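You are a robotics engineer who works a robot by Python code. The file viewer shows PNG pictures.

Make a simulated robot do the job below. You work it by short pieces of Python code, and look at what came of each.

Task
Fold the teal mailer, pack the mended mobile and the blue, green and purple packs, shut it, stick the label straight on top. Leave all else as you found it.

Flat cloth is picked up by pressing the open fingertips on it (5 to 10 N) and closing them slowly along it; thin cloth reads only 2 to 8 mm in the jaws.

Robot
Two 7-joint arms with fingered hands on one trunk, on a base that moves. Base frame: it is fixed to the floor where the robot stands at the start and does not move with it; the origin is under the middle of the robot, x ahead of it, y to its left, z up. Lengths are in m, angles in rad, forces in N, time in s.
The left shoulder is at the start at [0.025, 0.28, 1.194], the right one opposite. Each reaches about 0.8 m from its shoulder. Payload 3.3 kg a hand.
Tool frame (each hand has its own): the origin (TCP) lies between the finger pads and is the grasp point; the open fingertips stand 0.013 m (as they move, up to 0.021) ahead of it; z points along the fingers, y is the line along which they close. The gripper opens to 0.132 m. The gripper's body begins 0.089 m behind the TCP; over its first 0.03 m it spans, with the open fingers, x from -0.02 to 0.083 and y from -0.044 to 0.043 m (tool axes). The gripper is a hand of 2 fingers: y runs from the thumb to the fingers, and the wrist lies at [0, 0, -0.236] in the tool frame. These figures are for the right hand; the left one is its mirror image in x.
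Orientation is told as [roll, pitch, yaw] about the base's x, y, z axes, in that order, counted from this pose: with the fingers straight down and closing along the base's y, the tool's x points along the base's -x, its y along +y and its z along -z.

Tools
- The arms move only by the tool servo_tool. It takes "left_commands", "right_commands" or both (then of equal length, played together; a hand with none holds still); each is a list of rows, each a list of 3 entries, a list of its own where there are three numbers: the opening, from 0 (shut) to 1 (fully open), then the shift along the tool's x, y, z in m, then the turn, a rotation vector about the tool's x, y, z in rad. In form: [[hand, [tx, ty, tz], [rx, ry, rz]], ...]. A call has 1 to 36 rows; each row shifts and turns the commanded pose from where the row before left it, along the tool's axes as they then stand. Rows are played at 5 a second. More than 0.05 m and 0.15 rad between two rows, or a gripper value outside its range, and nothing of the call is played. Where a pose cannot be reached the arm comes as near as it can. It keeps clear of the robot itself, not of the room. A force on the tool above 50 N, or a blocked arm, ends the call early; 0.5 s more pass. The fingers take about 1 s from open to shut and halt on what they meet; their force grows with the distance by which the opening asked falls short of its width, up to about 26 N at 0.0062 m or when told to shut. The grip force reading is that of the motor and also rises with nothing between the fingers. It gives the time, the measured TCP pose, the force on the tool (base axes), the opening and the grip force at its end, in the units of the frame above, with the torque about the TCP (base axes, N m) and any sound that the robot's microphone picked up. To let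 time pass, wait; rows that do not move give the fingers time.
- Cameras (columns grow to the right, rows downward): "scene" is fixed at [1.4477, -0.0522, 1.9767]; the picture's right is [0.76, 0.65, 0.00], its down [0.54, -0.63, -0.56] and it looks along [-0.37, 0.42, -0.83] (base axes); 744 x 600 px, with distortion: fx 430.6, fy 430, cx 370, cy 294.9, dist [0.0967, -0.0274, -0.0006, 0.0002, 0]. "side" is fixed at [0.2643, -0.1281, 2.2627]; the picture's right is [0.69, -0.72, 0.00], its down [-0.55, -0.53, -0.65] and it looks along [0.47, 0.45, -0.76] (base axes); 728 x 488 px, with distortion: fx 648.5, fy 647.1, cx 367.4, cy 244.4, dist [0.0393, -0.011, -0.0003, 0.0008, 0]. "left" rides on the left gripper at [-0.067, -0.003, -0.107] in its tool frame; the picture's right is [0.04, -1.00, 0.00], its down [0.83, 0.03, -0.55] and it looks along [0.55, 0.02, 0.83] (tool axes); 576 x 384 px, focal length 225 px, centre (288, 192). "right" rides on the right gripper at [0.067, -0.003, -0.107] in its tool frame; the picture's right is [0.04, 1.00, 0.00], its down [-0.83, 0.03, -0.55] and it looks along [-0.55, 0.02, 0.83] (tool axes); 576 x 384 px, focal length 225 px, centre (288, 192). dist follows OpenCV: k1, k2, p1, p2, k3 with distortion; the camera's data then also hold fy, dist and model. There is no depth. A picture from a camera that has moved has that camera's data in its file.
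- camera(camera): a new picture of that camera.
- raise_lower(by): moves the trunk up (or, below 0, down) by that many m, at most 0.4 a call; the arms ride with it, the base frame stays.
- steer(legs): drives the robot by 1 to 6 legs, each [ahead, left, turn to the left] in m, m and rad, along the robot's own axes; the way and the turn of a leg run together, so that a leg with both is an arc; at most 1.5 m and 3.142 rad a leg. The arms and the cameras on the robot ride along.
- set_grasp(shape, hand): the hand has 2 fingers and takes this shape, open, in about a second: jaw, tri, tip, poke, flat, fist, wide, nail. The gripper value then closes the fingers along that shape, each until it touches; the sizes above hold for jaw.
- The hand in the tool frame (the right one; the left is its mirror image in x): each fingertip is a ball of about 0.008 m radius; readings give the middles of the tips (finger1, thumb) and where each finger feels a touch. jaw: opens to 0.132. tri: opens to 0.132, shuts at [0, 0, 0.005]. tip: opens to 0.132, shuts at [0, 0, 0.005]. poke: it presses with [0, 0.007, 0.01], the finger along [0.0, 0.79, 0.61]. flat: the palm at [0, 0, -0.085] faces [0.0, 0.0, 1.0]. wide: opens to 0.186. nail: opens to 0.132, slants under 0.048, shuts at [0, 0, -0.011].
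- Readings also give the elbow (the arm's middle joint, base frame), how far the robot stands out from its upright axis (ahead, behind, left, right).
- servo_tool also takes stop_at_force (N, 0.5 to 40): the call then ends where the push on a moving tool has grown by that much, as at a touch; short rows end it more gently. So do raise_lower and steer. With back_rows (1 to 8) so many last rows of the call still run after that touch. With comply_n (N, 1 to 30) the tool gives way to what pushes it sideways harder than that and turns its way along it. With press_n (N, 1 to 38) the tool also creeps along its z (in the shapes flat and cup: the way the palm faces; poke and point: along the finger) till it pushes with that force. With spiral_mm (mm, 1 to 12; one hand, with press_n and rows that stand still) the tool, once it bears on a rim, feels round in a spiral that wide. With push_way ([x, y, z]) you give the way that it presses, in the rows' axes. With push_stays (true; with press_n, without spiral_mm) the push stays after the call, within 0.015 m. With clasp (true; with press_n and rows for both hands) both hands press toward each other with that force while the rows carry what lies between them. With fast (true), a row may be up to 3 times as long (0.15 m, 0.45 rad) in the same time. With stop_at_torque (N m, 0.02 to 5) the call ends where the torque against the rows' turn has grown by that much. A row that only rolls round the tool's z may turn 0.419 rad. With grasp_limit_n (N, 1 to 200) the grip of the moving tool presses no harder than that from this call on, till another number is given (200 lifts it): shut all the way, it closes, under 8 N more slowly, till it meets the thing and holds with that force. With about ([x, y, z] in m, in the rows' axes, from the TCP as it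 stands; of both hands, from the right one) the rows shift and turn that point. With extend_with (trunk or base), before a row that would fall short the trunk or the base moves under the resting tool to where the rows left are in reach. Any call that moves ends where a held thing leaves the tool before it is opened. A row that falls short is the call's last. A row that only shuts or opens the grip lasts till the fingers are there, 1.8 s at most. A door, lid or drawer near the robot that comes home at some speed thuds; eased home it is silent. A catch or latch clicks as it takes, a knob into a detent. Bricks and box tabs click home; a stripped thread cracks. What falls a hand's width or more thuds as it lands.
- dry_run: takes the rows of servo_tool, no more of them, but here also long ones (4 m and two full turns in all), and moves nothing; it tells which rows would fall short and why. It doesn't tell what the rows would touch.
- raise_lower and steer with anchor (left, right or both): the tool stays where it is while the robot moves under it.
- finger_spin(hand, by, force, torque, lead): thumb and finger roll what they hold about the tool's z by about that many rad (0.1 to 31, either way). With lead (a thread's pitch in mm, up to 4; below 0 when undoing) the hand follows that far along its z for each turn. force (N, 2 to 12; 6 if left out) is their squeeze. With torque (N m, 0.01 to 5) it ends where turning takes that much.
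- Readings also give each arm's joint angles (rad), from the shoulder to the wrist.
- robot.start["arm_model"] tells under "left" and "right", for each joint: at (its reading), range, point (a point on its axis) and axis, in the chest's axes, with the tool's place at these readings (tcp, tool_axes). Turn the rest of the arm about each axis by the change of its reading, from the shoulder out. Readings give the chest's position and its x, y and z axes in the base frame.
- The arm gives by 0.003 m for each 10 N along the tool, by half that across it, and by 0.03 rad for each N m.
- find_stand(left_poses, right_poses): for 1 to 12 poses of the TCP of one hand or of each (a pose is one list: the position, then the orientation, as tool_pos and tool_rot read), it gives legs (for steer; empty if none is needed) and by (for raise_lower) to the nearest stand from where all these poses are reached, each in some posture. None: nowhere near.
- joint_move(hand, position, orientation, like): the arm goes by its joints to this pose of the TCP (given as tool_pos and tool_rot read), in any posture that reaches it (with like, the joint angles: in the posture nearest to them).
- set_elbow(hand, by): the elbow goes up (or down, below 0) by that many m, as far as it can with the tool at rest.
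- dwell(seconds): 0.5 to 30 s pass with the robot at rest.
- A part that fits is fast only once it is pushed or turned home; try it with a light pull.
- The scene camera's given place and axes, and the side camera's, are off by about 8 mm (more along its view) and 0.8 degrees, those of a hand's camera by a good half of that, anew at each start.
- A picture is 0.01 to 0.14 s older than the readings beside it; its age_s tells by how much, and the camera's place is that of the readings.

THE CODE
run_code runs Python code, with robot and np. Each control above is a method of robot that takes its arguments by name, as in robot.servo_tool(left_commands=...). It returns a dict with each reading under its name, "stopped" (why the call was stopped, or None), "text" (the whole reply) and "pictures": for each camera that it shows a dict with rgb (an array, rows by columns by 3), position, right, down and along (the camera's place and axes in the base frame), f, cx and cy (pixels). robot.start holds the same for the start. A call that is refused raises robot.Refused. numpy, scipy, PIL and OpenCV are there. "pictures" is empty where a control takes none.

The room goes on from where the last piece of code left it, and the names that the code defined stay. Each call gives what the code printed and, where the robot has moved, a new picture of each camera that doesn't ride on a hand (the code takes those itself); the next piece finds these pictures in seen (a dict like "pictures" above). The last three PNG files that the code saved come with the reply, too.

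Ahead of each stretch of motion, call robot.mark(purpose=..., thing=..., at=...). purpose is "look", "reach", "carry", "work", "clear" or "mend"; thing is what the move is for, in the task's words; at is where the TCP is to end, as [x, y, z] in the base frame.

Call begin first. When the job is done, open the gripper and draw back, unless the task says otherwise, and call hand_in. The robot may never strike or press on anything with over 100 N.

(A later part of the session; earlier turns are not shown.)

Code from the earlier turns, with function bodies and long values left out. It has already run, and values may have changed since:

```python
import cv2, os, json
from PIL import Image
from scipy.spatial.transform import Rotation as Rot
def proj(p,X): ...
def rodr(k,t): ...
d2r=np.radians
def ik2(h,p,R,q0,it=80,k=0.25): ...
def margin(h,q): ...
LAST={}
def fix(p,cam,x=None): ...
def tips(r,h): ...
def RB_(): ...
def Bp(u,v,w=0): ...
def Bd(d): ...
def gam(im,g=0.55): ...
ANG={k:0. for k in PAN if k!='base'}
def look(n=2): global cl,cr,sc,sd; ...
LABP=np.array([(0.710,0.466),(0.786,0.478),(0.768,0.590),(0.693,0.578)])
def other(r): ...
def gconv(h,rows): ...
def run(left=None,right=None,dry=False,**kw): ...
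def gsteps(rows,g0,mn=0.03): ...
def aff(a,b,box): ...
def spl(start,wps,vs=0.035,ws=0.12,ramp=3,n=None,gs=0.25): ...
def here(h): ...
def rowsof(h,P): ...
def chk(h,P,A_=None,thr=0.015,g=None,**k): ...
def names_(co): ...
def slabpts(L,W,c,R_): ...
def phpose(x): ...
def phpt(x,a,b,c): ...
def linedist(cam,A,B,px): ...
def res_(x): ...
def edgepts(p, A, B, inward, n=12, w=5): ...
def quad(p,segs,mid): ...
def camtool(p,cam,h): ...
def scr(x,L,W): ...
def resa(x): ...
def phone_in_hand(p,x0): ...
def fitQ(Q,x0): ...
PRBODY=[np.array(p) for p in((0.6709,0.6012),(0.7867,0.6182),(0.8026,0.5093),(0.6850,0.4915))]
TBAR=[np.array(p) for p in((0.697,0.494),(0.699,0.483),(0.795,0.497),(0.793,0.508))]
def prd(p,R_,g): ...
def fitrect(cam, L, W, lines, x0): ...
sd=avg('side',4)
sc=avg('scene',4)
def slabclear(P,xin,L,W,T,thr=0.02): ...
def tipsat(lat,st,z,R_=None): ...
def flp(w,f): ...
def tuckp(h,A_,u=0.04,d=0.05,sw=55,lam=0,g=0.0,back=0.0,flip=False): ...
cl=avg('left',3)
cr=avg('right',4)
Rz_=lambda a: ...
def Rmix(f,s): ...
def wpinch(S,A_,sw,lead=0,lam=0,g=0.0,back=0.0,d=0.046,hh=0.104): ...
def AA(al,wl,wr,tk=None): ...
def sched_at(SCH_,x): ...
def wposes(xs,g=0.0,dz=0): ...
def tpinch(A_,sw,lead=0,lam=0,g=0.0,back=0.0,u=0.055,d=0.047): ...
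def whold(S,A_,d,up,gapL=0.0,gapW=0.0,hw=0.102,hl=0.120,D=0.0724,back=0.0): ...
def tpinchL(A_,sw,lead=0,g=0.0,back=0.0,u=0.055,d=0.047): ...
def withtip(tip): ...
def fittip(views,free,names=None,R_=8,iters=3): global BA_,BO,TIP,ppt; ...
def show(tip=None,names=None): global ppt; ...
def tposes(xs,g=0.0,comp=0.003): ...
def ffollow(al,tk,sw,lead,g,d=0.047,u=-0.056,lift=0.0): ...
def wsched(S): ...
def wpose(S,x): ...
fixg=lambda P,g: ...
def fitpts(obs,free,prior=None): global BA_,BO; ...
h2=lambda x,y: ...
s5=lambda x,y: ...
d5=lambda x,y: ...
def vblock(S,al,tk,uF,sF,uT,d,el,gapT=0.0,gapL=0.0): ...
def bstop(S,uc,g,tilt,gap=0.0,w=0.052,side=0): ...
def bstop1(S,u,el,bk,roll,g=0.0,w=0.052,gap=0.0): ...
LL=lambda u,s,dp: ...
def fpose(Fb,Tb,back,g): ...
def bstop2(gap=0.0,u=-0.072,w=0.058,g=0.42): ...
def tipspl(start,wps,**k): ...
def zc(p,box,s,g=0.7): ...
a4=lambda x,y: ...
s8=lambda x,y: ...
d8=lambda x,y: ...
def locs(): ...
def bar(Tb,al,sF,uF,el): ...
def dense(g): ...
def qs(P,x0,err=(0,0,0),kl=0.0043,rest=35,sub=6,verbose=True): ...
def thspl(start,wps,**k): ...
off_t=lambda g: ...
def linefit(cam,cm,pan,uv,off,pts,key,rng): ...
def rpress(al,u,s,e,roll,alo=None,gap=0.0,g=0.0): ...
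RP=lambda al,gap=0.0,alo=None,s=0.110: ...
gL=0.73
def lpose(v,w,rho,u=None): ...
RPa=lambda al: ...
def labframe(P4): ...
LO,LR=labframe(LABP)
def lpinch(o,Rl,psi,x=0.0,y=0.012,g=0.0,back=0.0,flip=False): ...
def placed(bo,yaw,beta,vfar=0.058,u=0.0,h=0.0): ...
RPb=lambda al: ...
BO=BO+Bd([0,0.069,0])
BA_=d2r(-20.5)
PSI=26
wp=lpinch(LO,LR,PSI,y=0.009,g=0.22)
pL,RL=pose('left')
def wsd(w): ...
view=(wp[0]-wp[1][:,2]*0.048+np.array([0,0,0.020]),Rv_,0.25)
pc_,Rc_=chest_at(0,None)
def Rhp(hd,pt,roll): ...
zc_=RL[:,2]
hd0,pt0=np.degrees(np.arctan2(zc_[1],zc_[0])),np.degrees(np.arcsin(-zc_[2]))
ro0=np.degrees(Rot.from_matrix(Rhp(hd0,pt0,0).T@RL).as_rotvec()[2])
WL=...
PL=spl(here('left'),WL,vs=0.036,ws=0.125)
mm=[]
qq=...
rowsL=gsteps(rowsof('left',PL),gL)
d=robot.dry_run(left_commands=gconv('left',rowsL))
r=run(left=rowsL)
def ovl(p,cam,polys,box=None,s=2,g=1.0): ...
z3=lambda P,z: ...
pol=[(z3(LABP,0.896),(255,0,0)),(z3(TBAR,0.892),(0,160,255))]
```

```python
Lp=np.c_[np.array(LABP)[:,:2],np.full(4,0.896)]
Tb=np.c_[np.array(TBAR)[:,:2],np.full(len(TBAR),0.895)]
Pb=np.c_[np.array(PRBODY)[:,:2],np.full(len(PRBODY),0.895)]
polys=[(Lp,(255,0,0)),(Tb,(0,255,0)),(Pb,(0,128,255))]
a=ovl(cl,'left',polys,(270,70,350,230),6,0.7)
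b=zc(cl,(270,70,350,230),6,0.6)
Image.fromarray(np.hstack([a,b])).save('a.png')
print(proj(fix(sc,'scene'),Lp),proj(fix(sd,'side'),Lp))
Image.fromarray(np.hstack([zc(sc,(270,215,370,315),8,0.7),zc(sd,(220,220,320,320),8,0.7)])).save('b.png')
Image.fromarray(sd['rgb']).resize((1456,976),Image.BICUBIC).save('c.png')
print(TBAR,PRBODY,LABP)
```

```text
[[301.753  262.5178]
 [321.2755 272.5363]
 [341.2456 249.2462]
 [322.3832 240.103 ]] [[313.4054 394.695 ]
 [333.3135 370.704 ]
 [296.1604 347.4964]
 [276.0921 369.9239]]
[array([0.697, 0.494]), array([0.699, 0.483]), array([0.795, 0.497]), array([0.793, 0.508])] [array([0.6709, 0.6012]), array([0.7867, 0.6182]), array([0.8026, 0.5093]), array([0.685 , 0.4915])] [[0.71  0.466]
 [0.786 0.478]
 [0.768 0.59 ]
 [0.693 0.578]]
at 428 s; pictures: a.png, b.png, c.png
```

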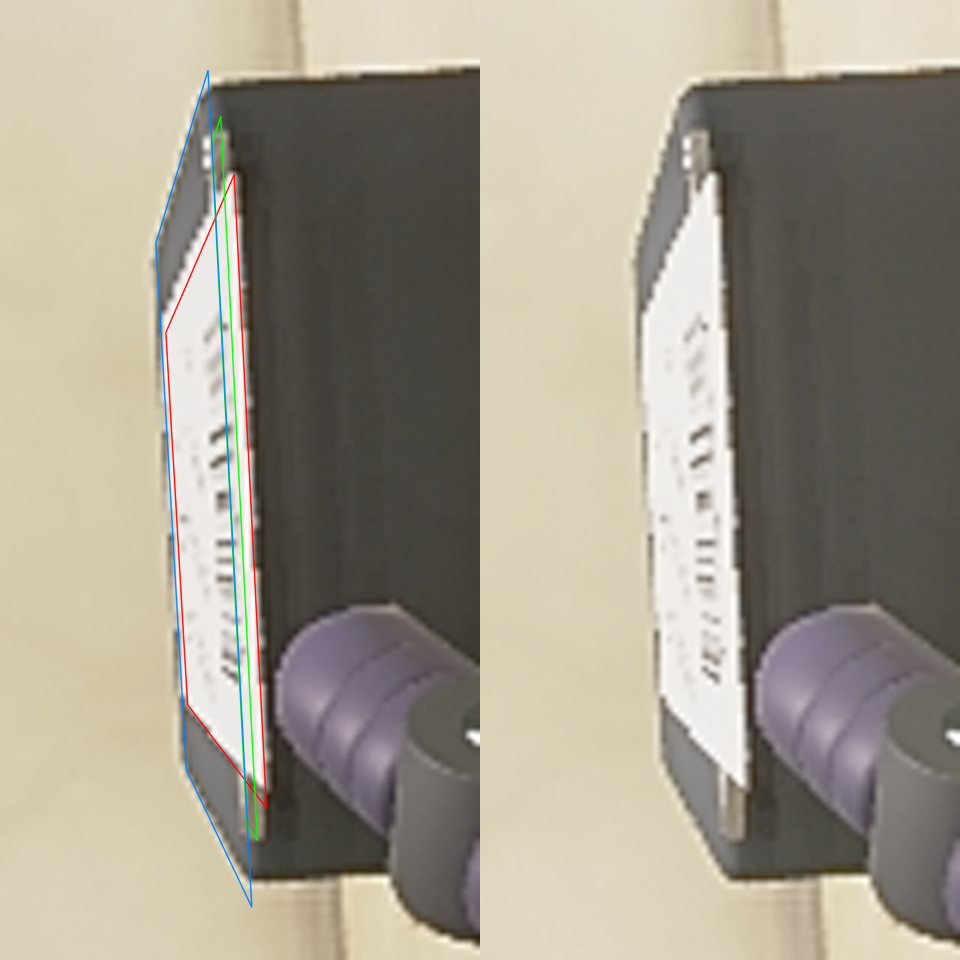

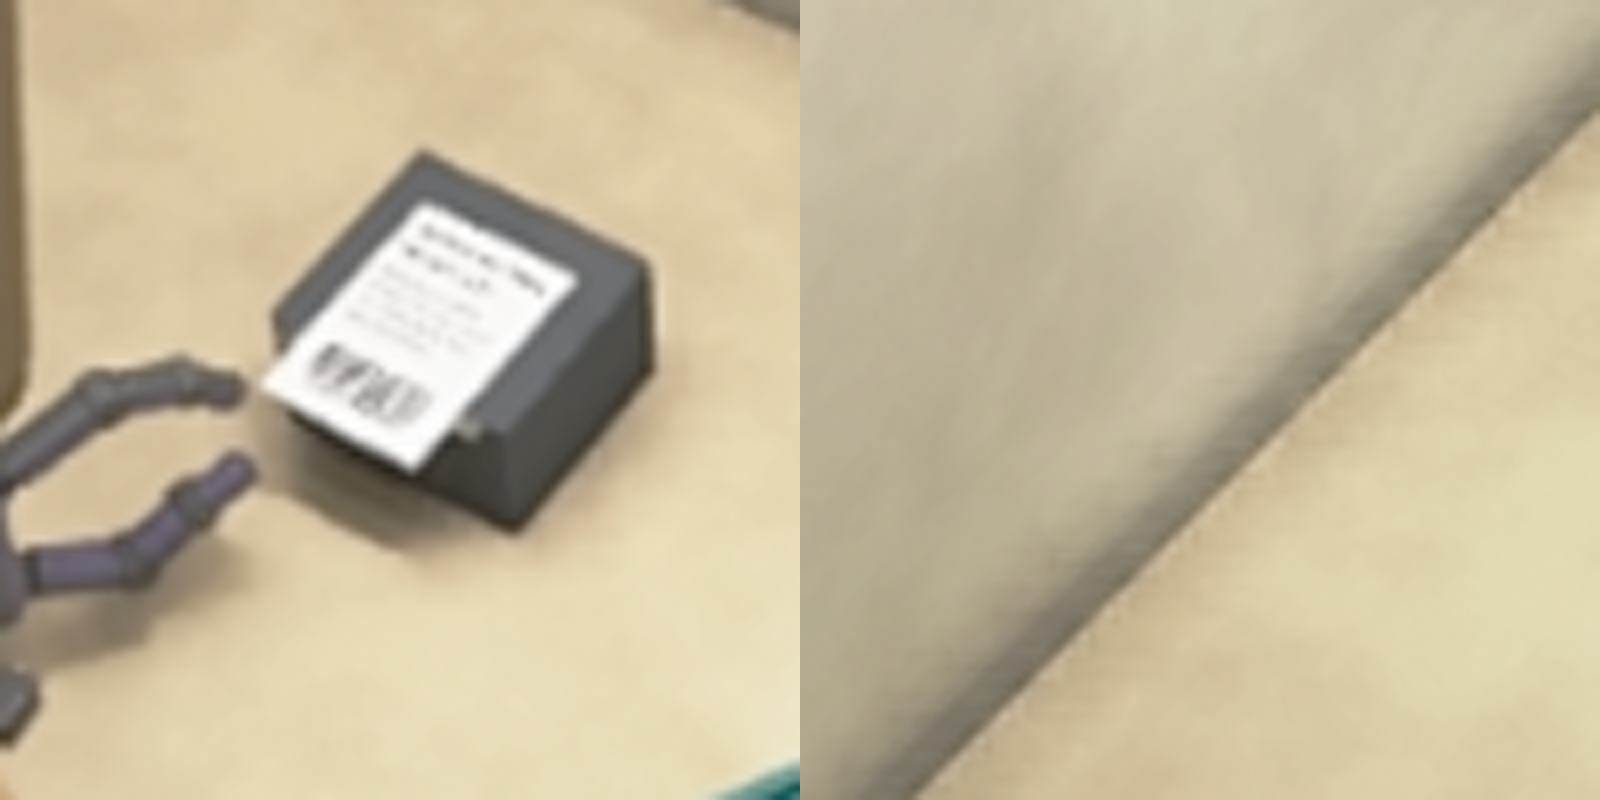

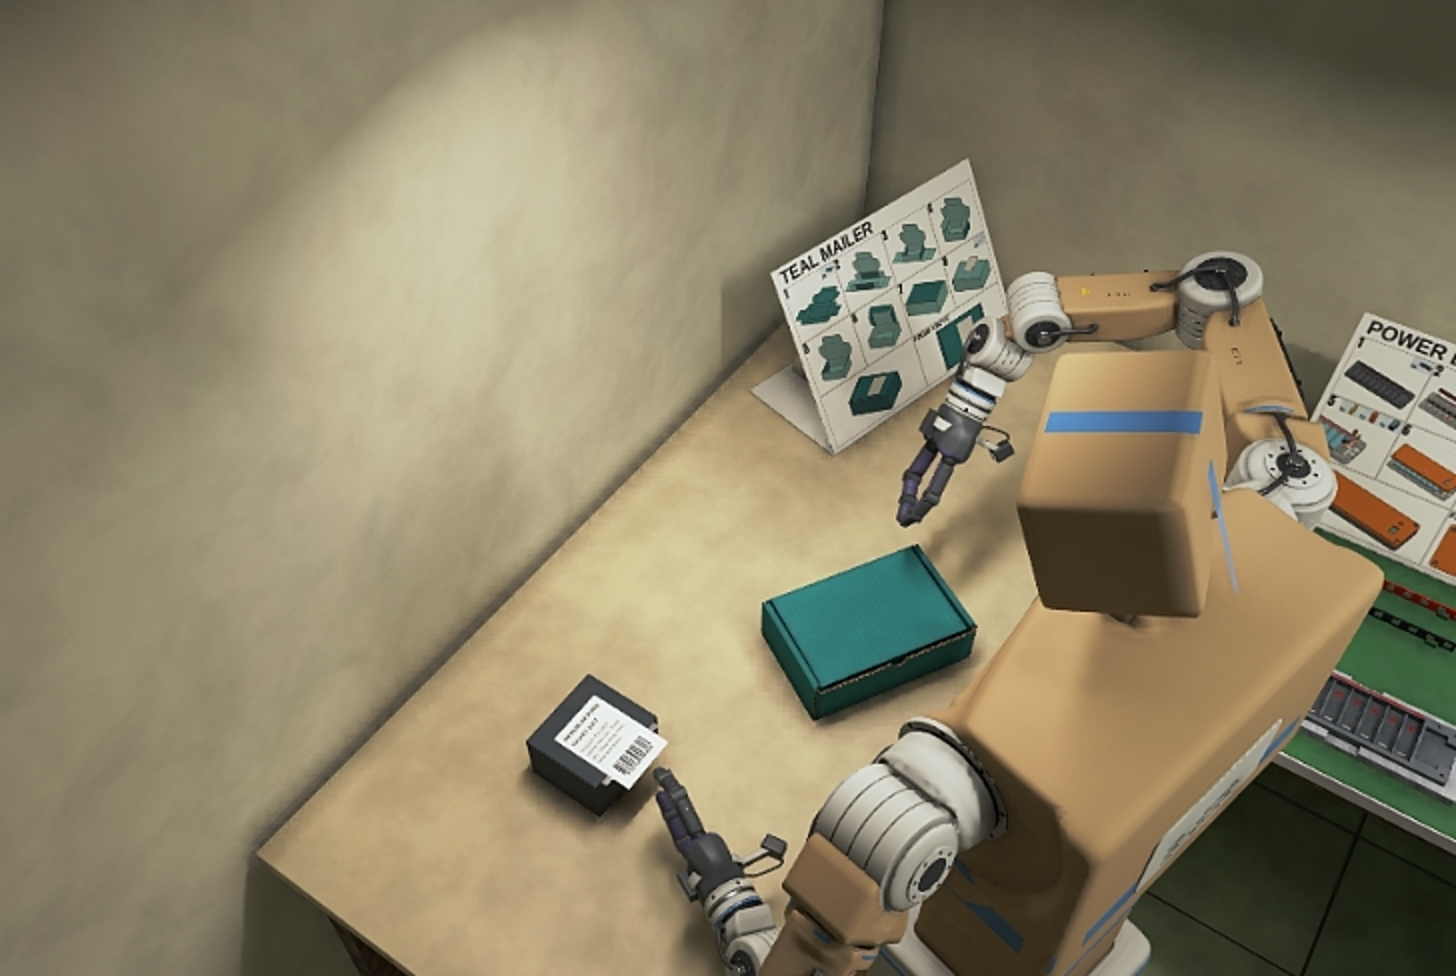

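```python
wp=lpinch(LO,LR,PSI,y=0.010,g=0.25)
mid=lpinch(LO,LR,PSI,y=0.010,g=0.25,back=0.022); mid=(mid[0]+[0,0,0.002],mid[1],0.25)
P=spl(here('left'),[mid,wp],vs=0.008,ws=0.03,ramp=2)
for w in P: print(w[0].round(4),prd(*w))
robot.mark(purpose='reach',thing='label',at=wp[0].round(3).tolist())
r=run(left=rowsof('left',P),stop_at_force=3)
print(other(r))
V=look(2)
a=ovl(cl,'left',polys,(230,60,370,260),5,0.7)
b=zc(cl,(230,60,370,260),5,0.6)
Image.fromarray(np.hstack([a,b])).save('a.png')
Image.fromarray(np.hstack([zc(sc,(270,215,370,315),8,0.7),zc(sd,(260,325,360,425),8,0.7)])).save('b.png')
print(tips(r,'left'))
```

```text
[0.7315 0.4303 0.9133] ('ttip', 27, 'ttip', 55, 44)
[0.7328 0.4354 0.9086] ('ttip', 24, 'ttip', 50, 40)
[0.7343 0.441  0.9044] ('ttip', 21, 'ttip', 44, 36)
[0.7359 0.447  0.901 ] ('ttip', 18, 'ttip', 38, 31)
[0.7378 0.4534 0.8986] ('ttip', 17, 'ttip', 32, 27)
[0.7397 0.4602 0.8974] ('ttip', 15, 'ttip', 26, 22)
[0.7418 0.4669 0.8965] ('ttip', 15, 'ttip', 19, 18)
[0.7439 0.4737 0.8961] ('ttip', 16, 'ttip', 13, 15)
[0.745  0.4771 0.896 ] ('ttip', 16, 'ttip', 10, 13)
t 430.3 stopped: None {"left joints allow a turn about the tool's z of": [3.665, -3.142]}
  left tcpB [-0.351  -0.0814  0.0765] zB [-0.07  1.    0.  ] F_B [-1.  -0.7  1.1] gap 0.0325 gf 0.1 tipsB [[-0.351, -0.0763, 0.1003], [-0.351, -0.076, 0.0518]] q [-0.04, 0.75, -1.2, 1.67, 1.06, 0.14, 0.65]
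[]
[[0.7466 0.4829 0.9213]
 [0.7467 0.4832 0.8728]]
at 430 s; pictures: scene, side, a.png, b.png
```

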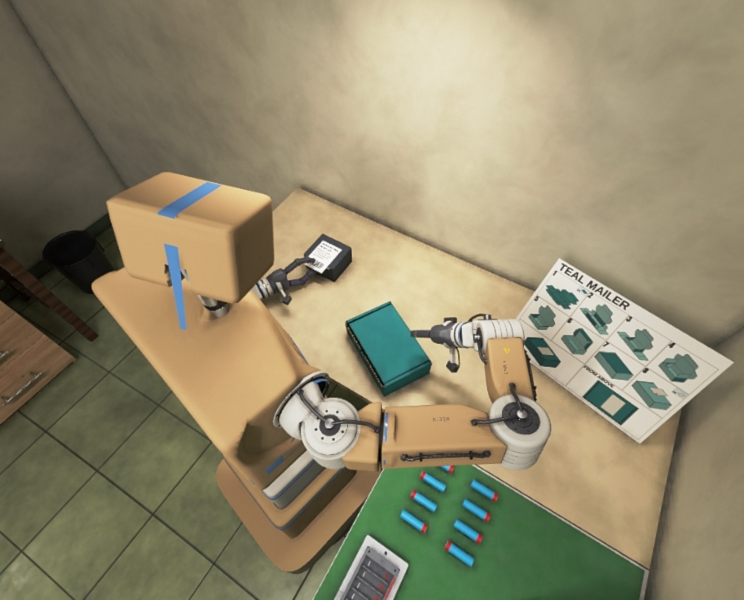

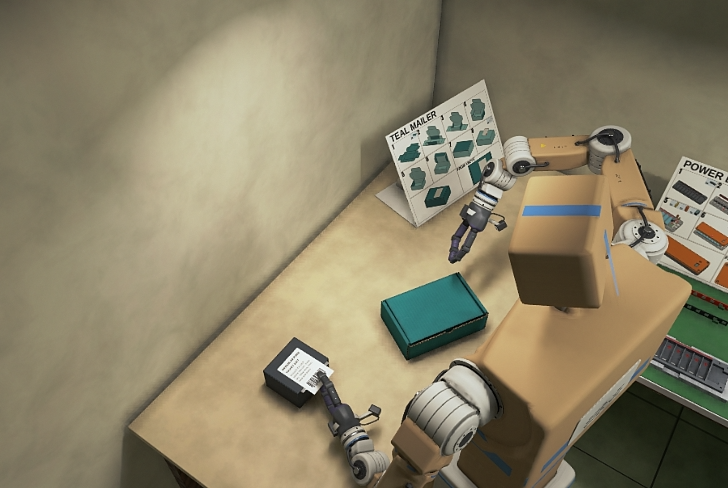

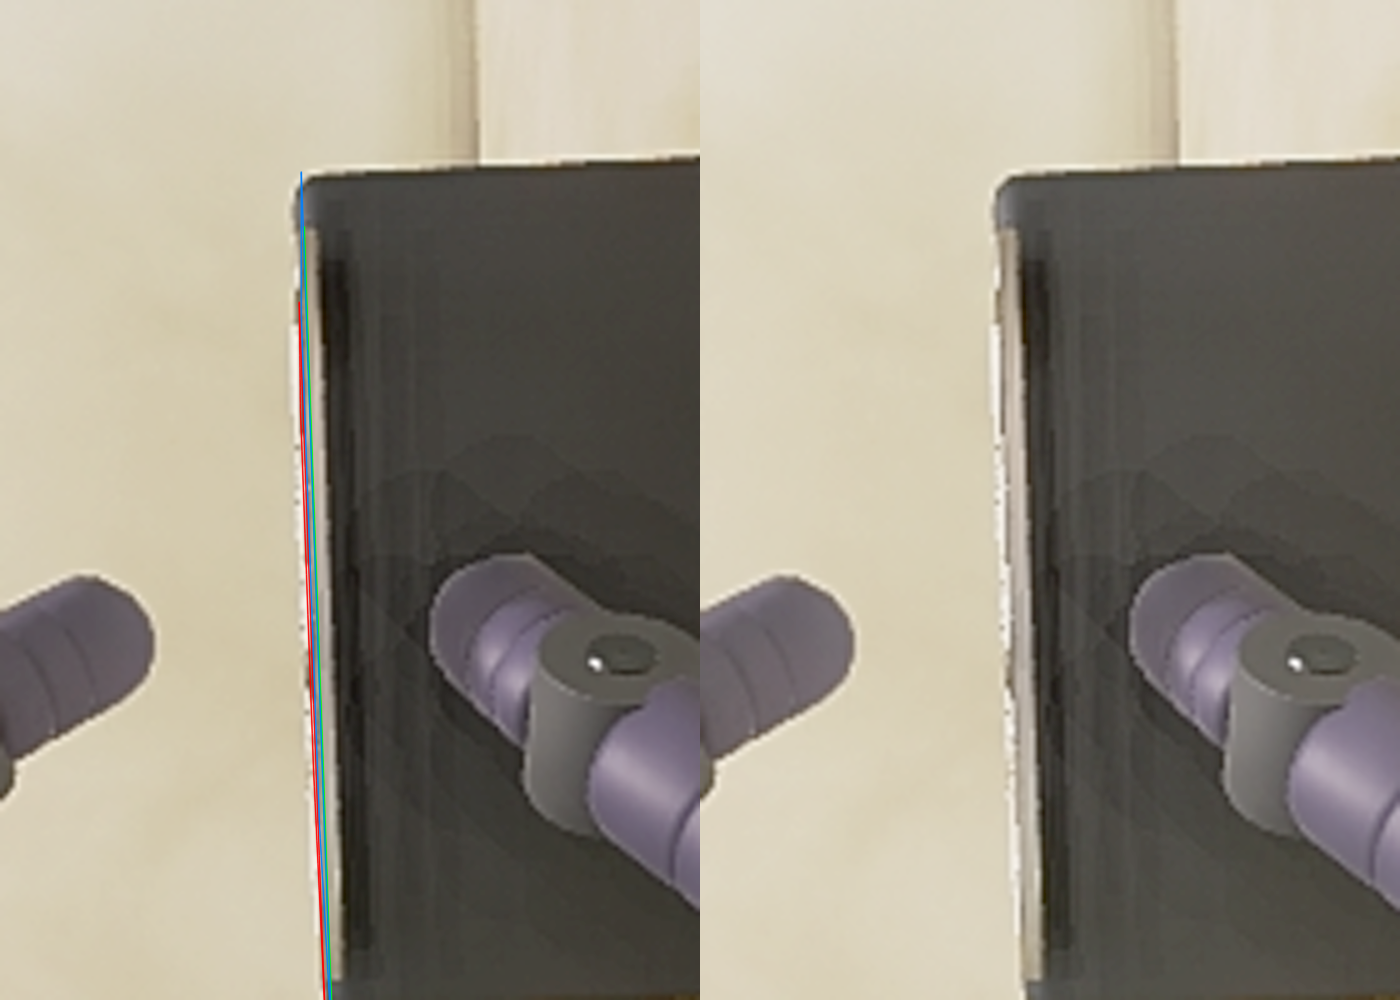

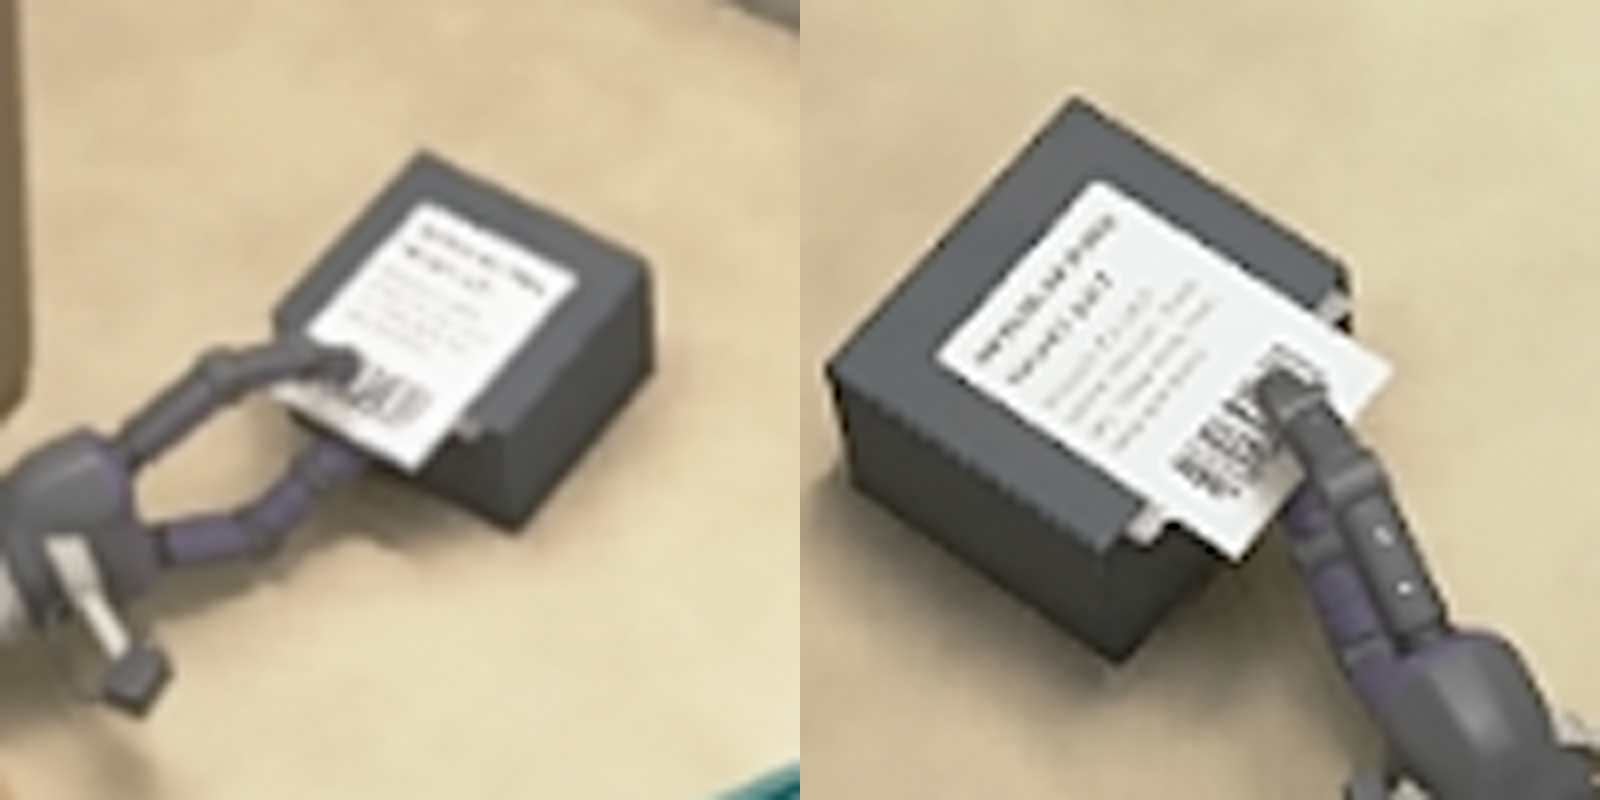

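```python
p,R_,g=here('left')
dz=R_.T@np.array([0,0,-0.001])
rows=[[0.16,(dz/2).tolist(),[0,0,0]],[0.08,(dz/2).tolist(),[0,0,0]],[0.0,[0,0,0],[0,0,0]],[0.0,[0,0,0],[0,0,0]],[0.0,[0,0,0],[0,0,0]]]
r=run(left=rows,grasp_limit_n=14)
print(r['text'][:1500])
V=look(2)
Image.fromarray(zc(cl,(200,60,400,260),5,0.6)).save('a.png')
Image.fromarray(np.hstack([zc(sc,(270,215,370,315),8,0.7),zc(sd,(260,325,360,425),8,0.7)])).save('b.png')
print(tips(r,'left'))
```

```text
t 432.8 stopped: None {'left_mean force': [0.3, 0.3, 0.5], 'left_touch': [[-0.0002, 0.0012, 0.0046], [-0.0002, -0.0003, 0.004]], 'right_mean force': [-0.19, -0.19, 0.0], "left joints allow a turn about the tool's z of": [3.665, -3.142]}
  left tcpB [-0.3508 -0.08    0.0744] zB [-0.07  1.    0.  ] F_B [-0.2  2.  -0.9] gap 0.0001 gf 14.3 tipsB [[-0.3511, -0.0749, 0.0807], [-0.3511, -0.0754, 0.0677]] q [-0.04, 0.74, -1.2, 1.66, 1.06, 0.14, 0.65]
t: 432.8
left_tool_pos: [0.7455, 0.4794, 0.8954]
left_tool_rot: [1.571, -0.004, -0.301]
left_force: [0.5, 1.9, -0.9]
left_mean force: [0.3, 0.3, 0.5]
left_torque: [0.02, -0.02, -0.03]
left_finger_gap: 0.0001
left_grasp_force: 14.3
left_shape: wide
left_fingertips: [[0.0, 0.0063, 0.0051], [0.0, -0.0067, 0.0046]]
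left_touch: [[-0.0002, 0.0012, 0.0046], [-0.0002, -0.0003, 0.004]]
left_joint angles: [-0.038, 0.744, -1.201, 1.66, 1.056, 0.143, 0.651]
left_elbow: [0.5241, 0.1262, 1.0437]
right_tool_pos: [1.1835, 0.4459, 1.0071]
right_tool_rot: [0.576, -0.502, 2.246]
right_force: [1.0, 1.0, 0.1]
right_mean force: [-0.19, -0.19, 0.0]
right_torque: [-0.01, 0.01, 0.0]
right_finger_gap: 0.0001
right_grasp_force: 16.2
right_shape: jaw
right_fingertips: [[-0.0003, 0.0058, 0.0059], [-0.0005, -0.0043, 0.0047]]
right_joint angles: [1.651, 0.866, -1.826, 1.712, -0.81, 0.545, 0.099]
right_elbow: [1.4809, 0.2627, 1.2823]
left joints allow a turn about the tool's z of: [3.665, -3.142]
trunk travel left (down, up): [-0.556, 0.205]
robot x, y, heading: [0.9808, 0.066, 1.492]
stands out: [0.462, 0.305, 0.531, 0.554]
chest position: [0.98, 0.074, 1.2741]
chest axes: [[0.0792, 0.9968, -0.0126], [-0.9969, 0.0792, 0.0002], [0.0012, 0.0125, 0.9999]]
[[0.747  0.4843 0.9017]
 [0.7469 0.4838 0.8887]]
at 433 s; pictures: scene, side, a.png, b.png
```

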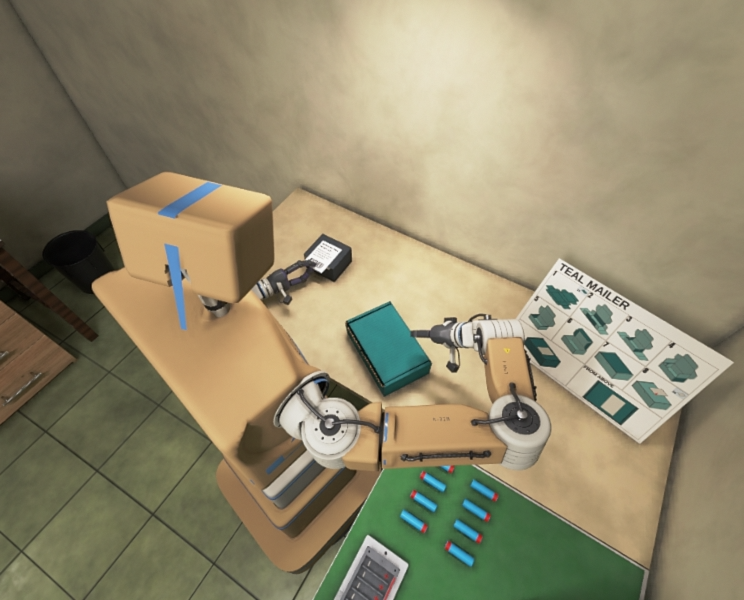

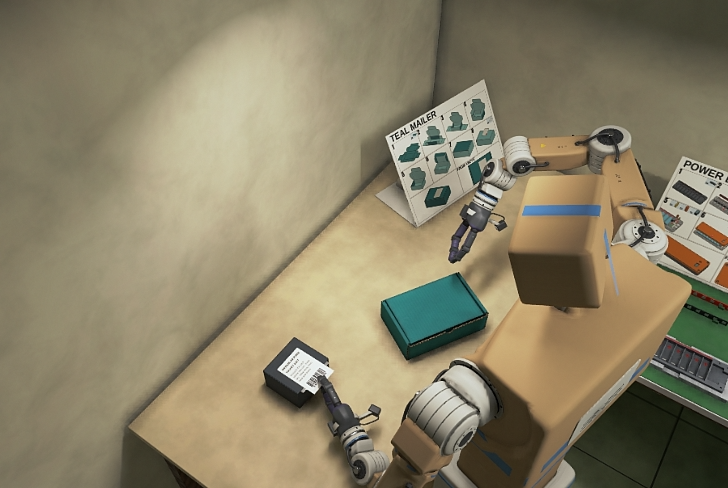

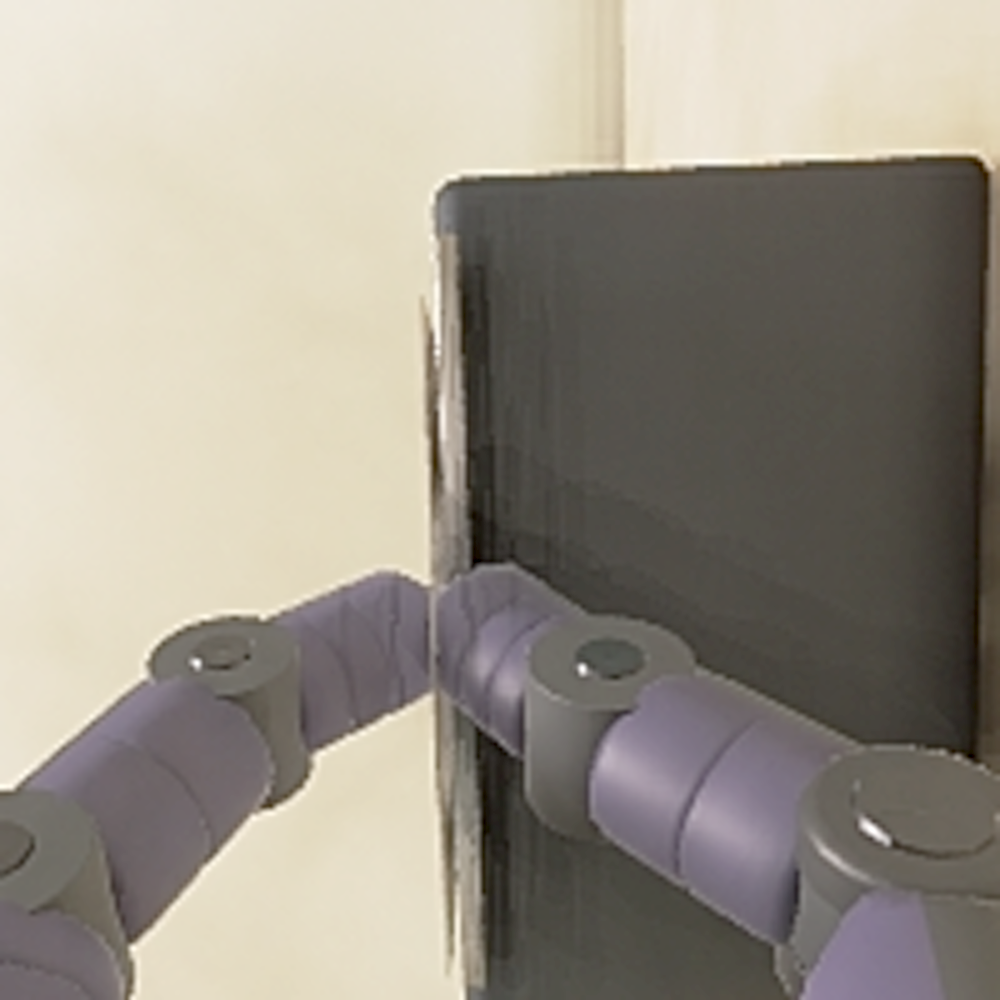

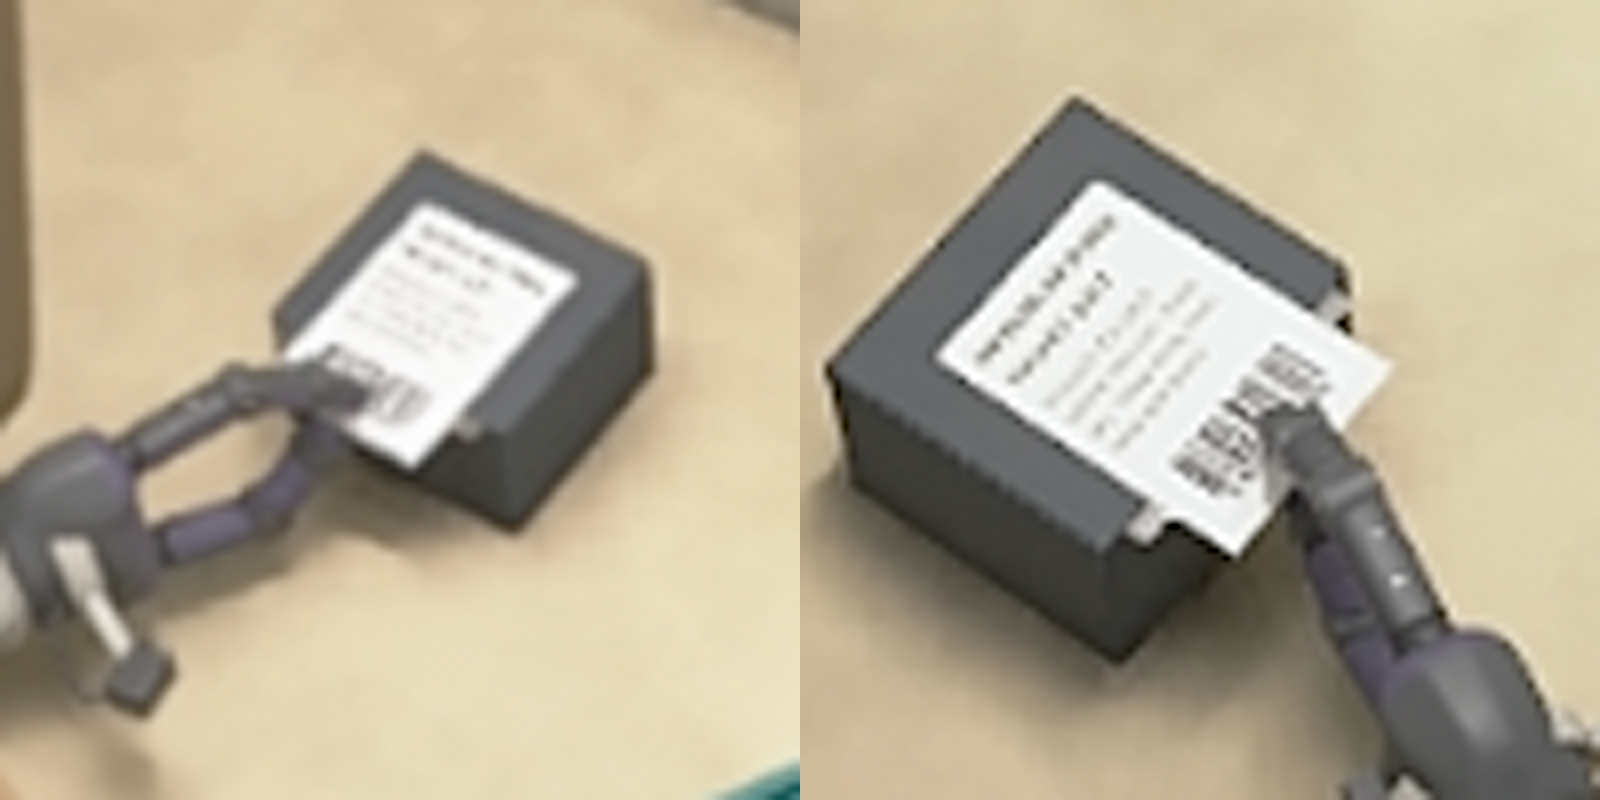

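```python
PIN0=here('left')
p,R_,g=PIN0
# label frame relative to the tool at the pinch
RLT=R_.T@LR; OLT=R_.T@(np.r_[LO[:2],p[2]]-p)
print(RLT,OLT)
ax=LR[:,0]
w1=(p+np.array([0,0,0.020])+LR[:,1]*0.002,rodr(ax,-d2r(10))@R_,0.0)
P=spl(PIN0,[w1],vs=0.004,ws=0.04,ramp=2)
robot.mark(purpose='carry',thing='label',at=Bp(0.018,-0.05,0.10).round(3).tolist())
r=run(left=rowsof('left',P)+[[0,[0,0,0],[0,0,0]]]*2,stop_at_force=4)
V=look(2)
Image.fromarray(zc(cl,(200,40,400,280),4,0.6)).save('a.png')
Image.fromarray(np.hstack([zc(sc,(270,215,370,315),8,0.7),zc(sd,(260,325,360,425),8,0.7)])).save('b.png')
print(tips(r,'left'))
```

```text
[[-0.8978  0.4404 -0.004 ]
 [-0.0037  0.0016  1.    ]
 [ 0.4404  0.8978  0.0002]] [-0.0046 -0.     -0.0063]
t 434.8 stopped: None {'left_mean force': [-0.18, -0.11, -0.02], 'left_touch': [[0.0001, 0.0008, 0.0039], [-0.0001, 0.0008, 0.0037]], 'right_mean force': [0.19, 0.27, -0.06], "left joints allow a turn about the tool's z of": [3.665, -2.443]}
  left tcpB [-0.3505 -0.0803  0.0925] zB [-0.06  0.99 -0.16] F_B [-0.8  0.   0.1] gap 0.0001 gf 14.0 tipsB [[-0.3514, -0.0743, 0.0979], [-0.3499, -0.0778, 0.0873]] q [-0.03, 0.89, -1.19, 1.95, 0.96, -0.12, 0.62]
[[0.7469 0.4849 0.9189]
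 [0.7471 0.4812 0.9083]]
at 435 s; pictures: scene, side, a.png, b.png
```

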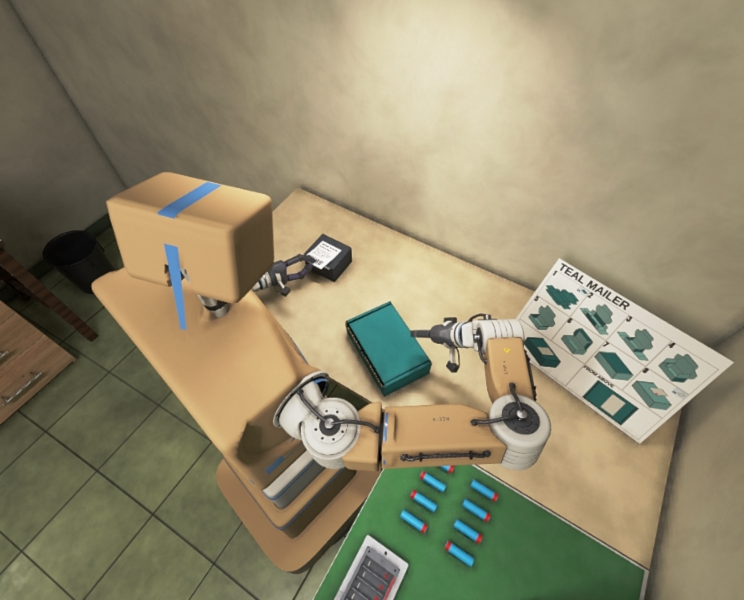

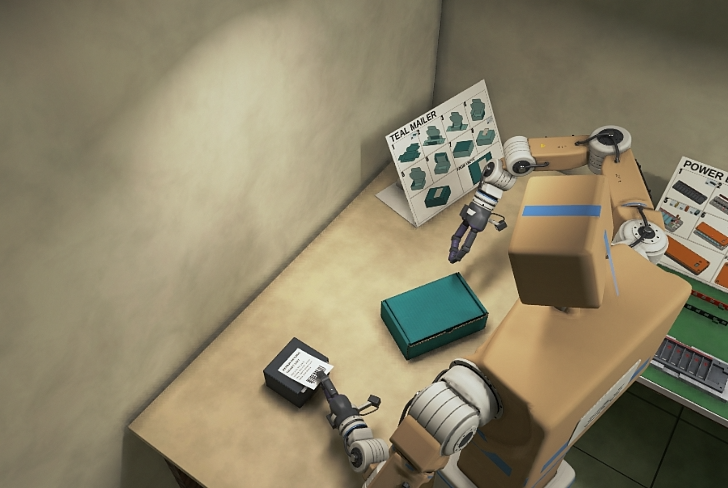

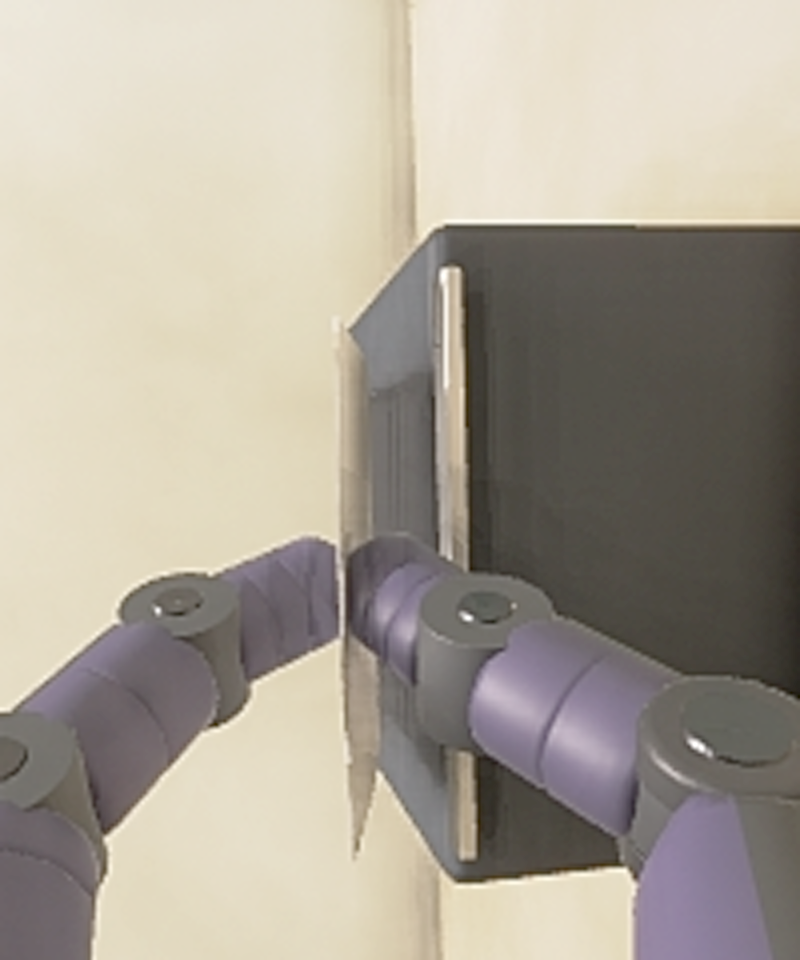

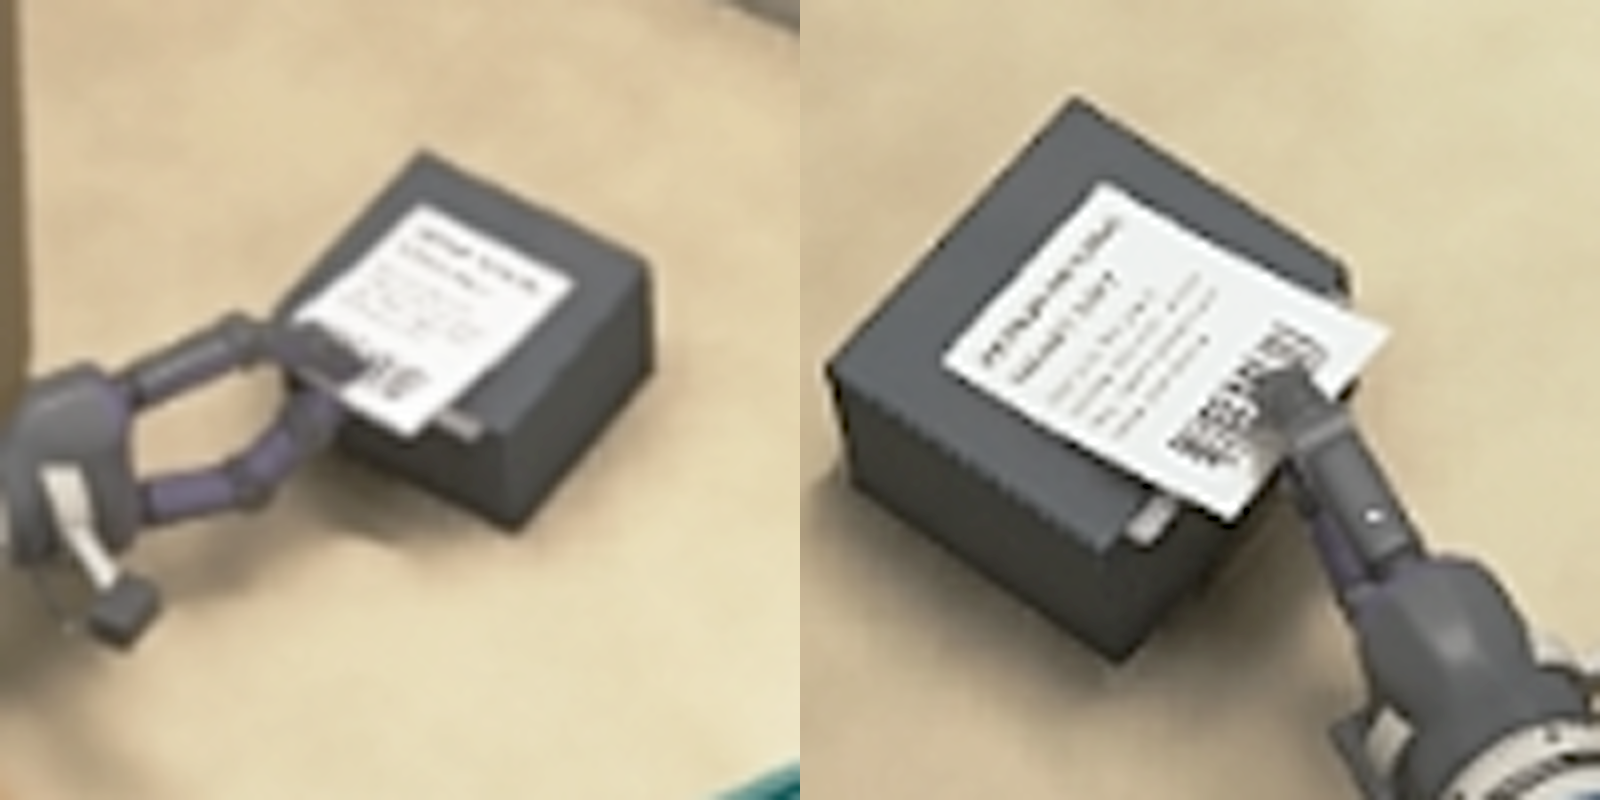

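```python
print(LAST['left_fingertips'])
cur=here('left')
R_=PIN0[1]
w1=(PIN0[0]+np.array([0.002,0.0,0.055]),rodr(ax,-d2r(8))@R_,0.0)
w2=(PIN0[0]+np.array([0.03,-0.012,0.095]),rodr(np.array([0,0,1.]),-d2r(4))@rodr(ax,-d2r(6))@R_,0.0)
P=spl(cur,[w1,w2],vs=0.010,ws=0.04,ramp=3)
rows=rowsof('left',P)
print(len(rows),[round(wsd('left',w[0],w[1]),3) if wsd.__code__.co_argcount==3 else None for w in P])
run(left=rows,dry=True)
```

```text
[[0.0, 0.0063, 0.0051], [-0.0004, -0.0048, 0.0033]]
11 [None, None, None, None, None, None, None, None, None, None, None]
DRY 11 every row is in reach
left fingertips at the last pose, as now bent (base frame): [[0.777, 0.474, 0.997], [0.777, 0.472, 0.986]]
at 435 s; pictures: scene, side
```

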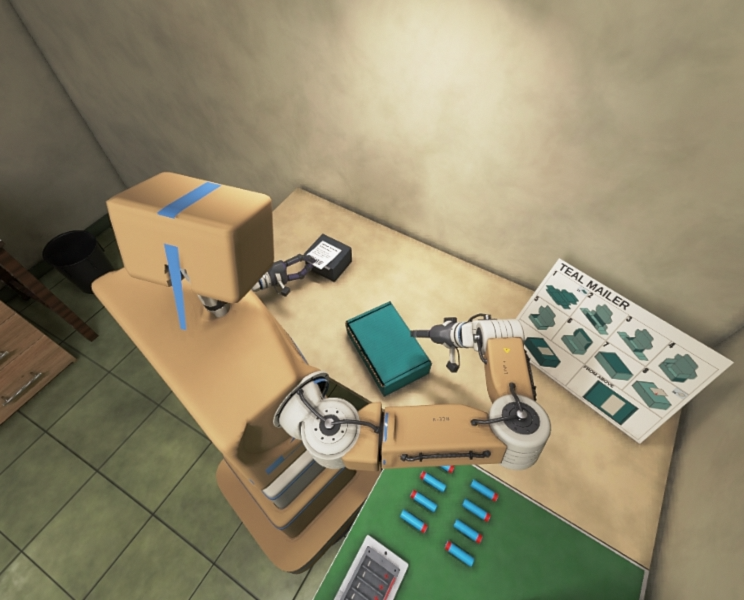

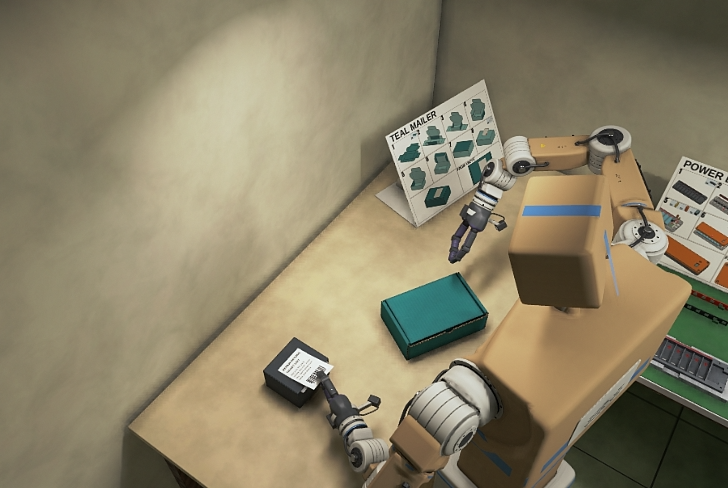

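```python
w1=(PIN0[0]+np.array([0.002,0.002,0.048]),rodr(ax,-d2r(7))@R_,0.0)
w2=(PIN0[0]+np.array([0.025,0.004,0.078]),rodr(np.array([0,0,1.]),-d2r(3))@rodr(ax,-d2r(3))@R_,0.0)
P=spl(cur,[w1,w2],vs=0.008,ws=0.04,ramp=3)
print([round(wsd(w),3) for w in P])
if min(wsd(w) for w in P)>0.268:
    r=run(left=rowsof('left',P),stop_at_force=4)
    V=look(2)
    Image.fromarray(zc(cl,(180,20,420,300),3,0.6)).save('a.png')
    Image.fromarray(np.hstack([zc(sc,(270,205,370,305),8,0.7),zc(sd,(265,310,365,410),8,0.7)])).save('b.png')
    Image.fromarray(zc(cr,(250,130,450,280),5,0.8)).save('c.png')
    print(tips(r,'left'),LAST['left_fingertips'])
```

```text
[np.float64(0.282), np.float64(0.279), np.float64(0.275), np.float64(0.271), np.float64(0.268), np.float64(0.265), np.float64(0.263), np.float64(0.26), np.float64(0.259), np.float64(0.258), np.float64(0.257)]
at 435 s; pictures: none, as the robot has not moved
```

```python
def ltool(o,Rl):
    Rt=Rl@RLT.T; return o-Rt@OLT,Rt,0.0
fin=ltool(*placed(BO,BA_,21,0.056,0.018,0.0))
print(fin[0],fin[1][:,2],wsd(fin))
Z=np.array([0,0,1.])
for d,yw,pt in [((0.004,0.004,0.045),0,4),((0.03,0.012,0.062),-2,2),((0.06,0.015,0.066),-4,1),((0.10,0.015,0.07),-8,1),((0.15,0.0,0.07),-13,1),((0.2,-0.02,0.07),-18,2)]:
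    w=(PIN0[0]+np.array(d),rodr(Z,d2r(yw))@rodr(ax,-d2r(pt))@PIN0[1],0.0); print(w[0].round(3),round(wsd(w),3))
```

```text
[1.1179 0.3849 0.9317] [ 0.4458  0.8354 -0.3216] 0.36848050372089164
[0.75  0.483 0.94 ] 0.28
[0.776 0.491 0.957] 0.277
[0.806 0.494 0.961] 0.28
[0.846 0.494 0.965] 0.283
[0.896 0.479 0.965] 0.287
[0.946 0.459 0.965] 0.289
at 435 s; pictures: none, as the robot has not moved
```

```python
def lw(d,yw,pt): return (PIN0[0]+np.array(d),rodr(Z,d2r(yw))@rodr(ax,-d2r(pt))@PIN0[1],0.0)
P=spl(cur,[lw((0.003,0.003,0.045),0,3),lw((0.025,0.010,0.066),-2,0)],vs=0.008,ws=0.04,ramp=3)
print([round(float(wsd(w)),3) for w in P])
r=run(left=rowsof('left',P),stop_at_force=4)
V=look(2)
Image.fromarray(zc(cl,(180,20,420,300),3,0.6)).save('a.png')
Image.fromarray(np.hstack([zc(sc,(270,205,370,305),8,0.7),zc(sd,(265,310,365,410),8,0.7)])).save('b.png')
Image.fromarray(zc(cr,(250,130,450,280),5,0.8)).save('c.png')
print(tips(r,'left'),LAST['left_fingertips'])
```

```text
[0.283, 0.282, 0.282, 0.282, 0.282, 0.28, 0.279, 0.278, 0.278, 0.278]
t 437.8 stopped: None {'left_touch': [[-0.0009, 0.0015, 0.0043], [0.0006, 0.0009, 0.0045]], "left joints allow a turn about the tool's z of": [3.491, -2.618]}
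  left tcpB [-0.3335 -0.0604  0.1426] zB [-0.03  1.    0.01] F_B [-0.2  0.5  0.2] gap 0.0001 gf 13.9 tipsB [[-0.3337, -0.0554, 0.1489], [-0.3332, -0.0571, 0.1378]] q [0.0, 0.84, -1.18, 1.98, 0.98, -0.02, 0.49]
[[0.7704 0.4962 0.9699]
 [0.7702 0.4944 0.9588]] [[0.0, 0.0063, 0.0051], [-0.0004, -0.0048, 0.0033]]
at 438 s; pictures: scene, side, a.png, b.png, c.png
```

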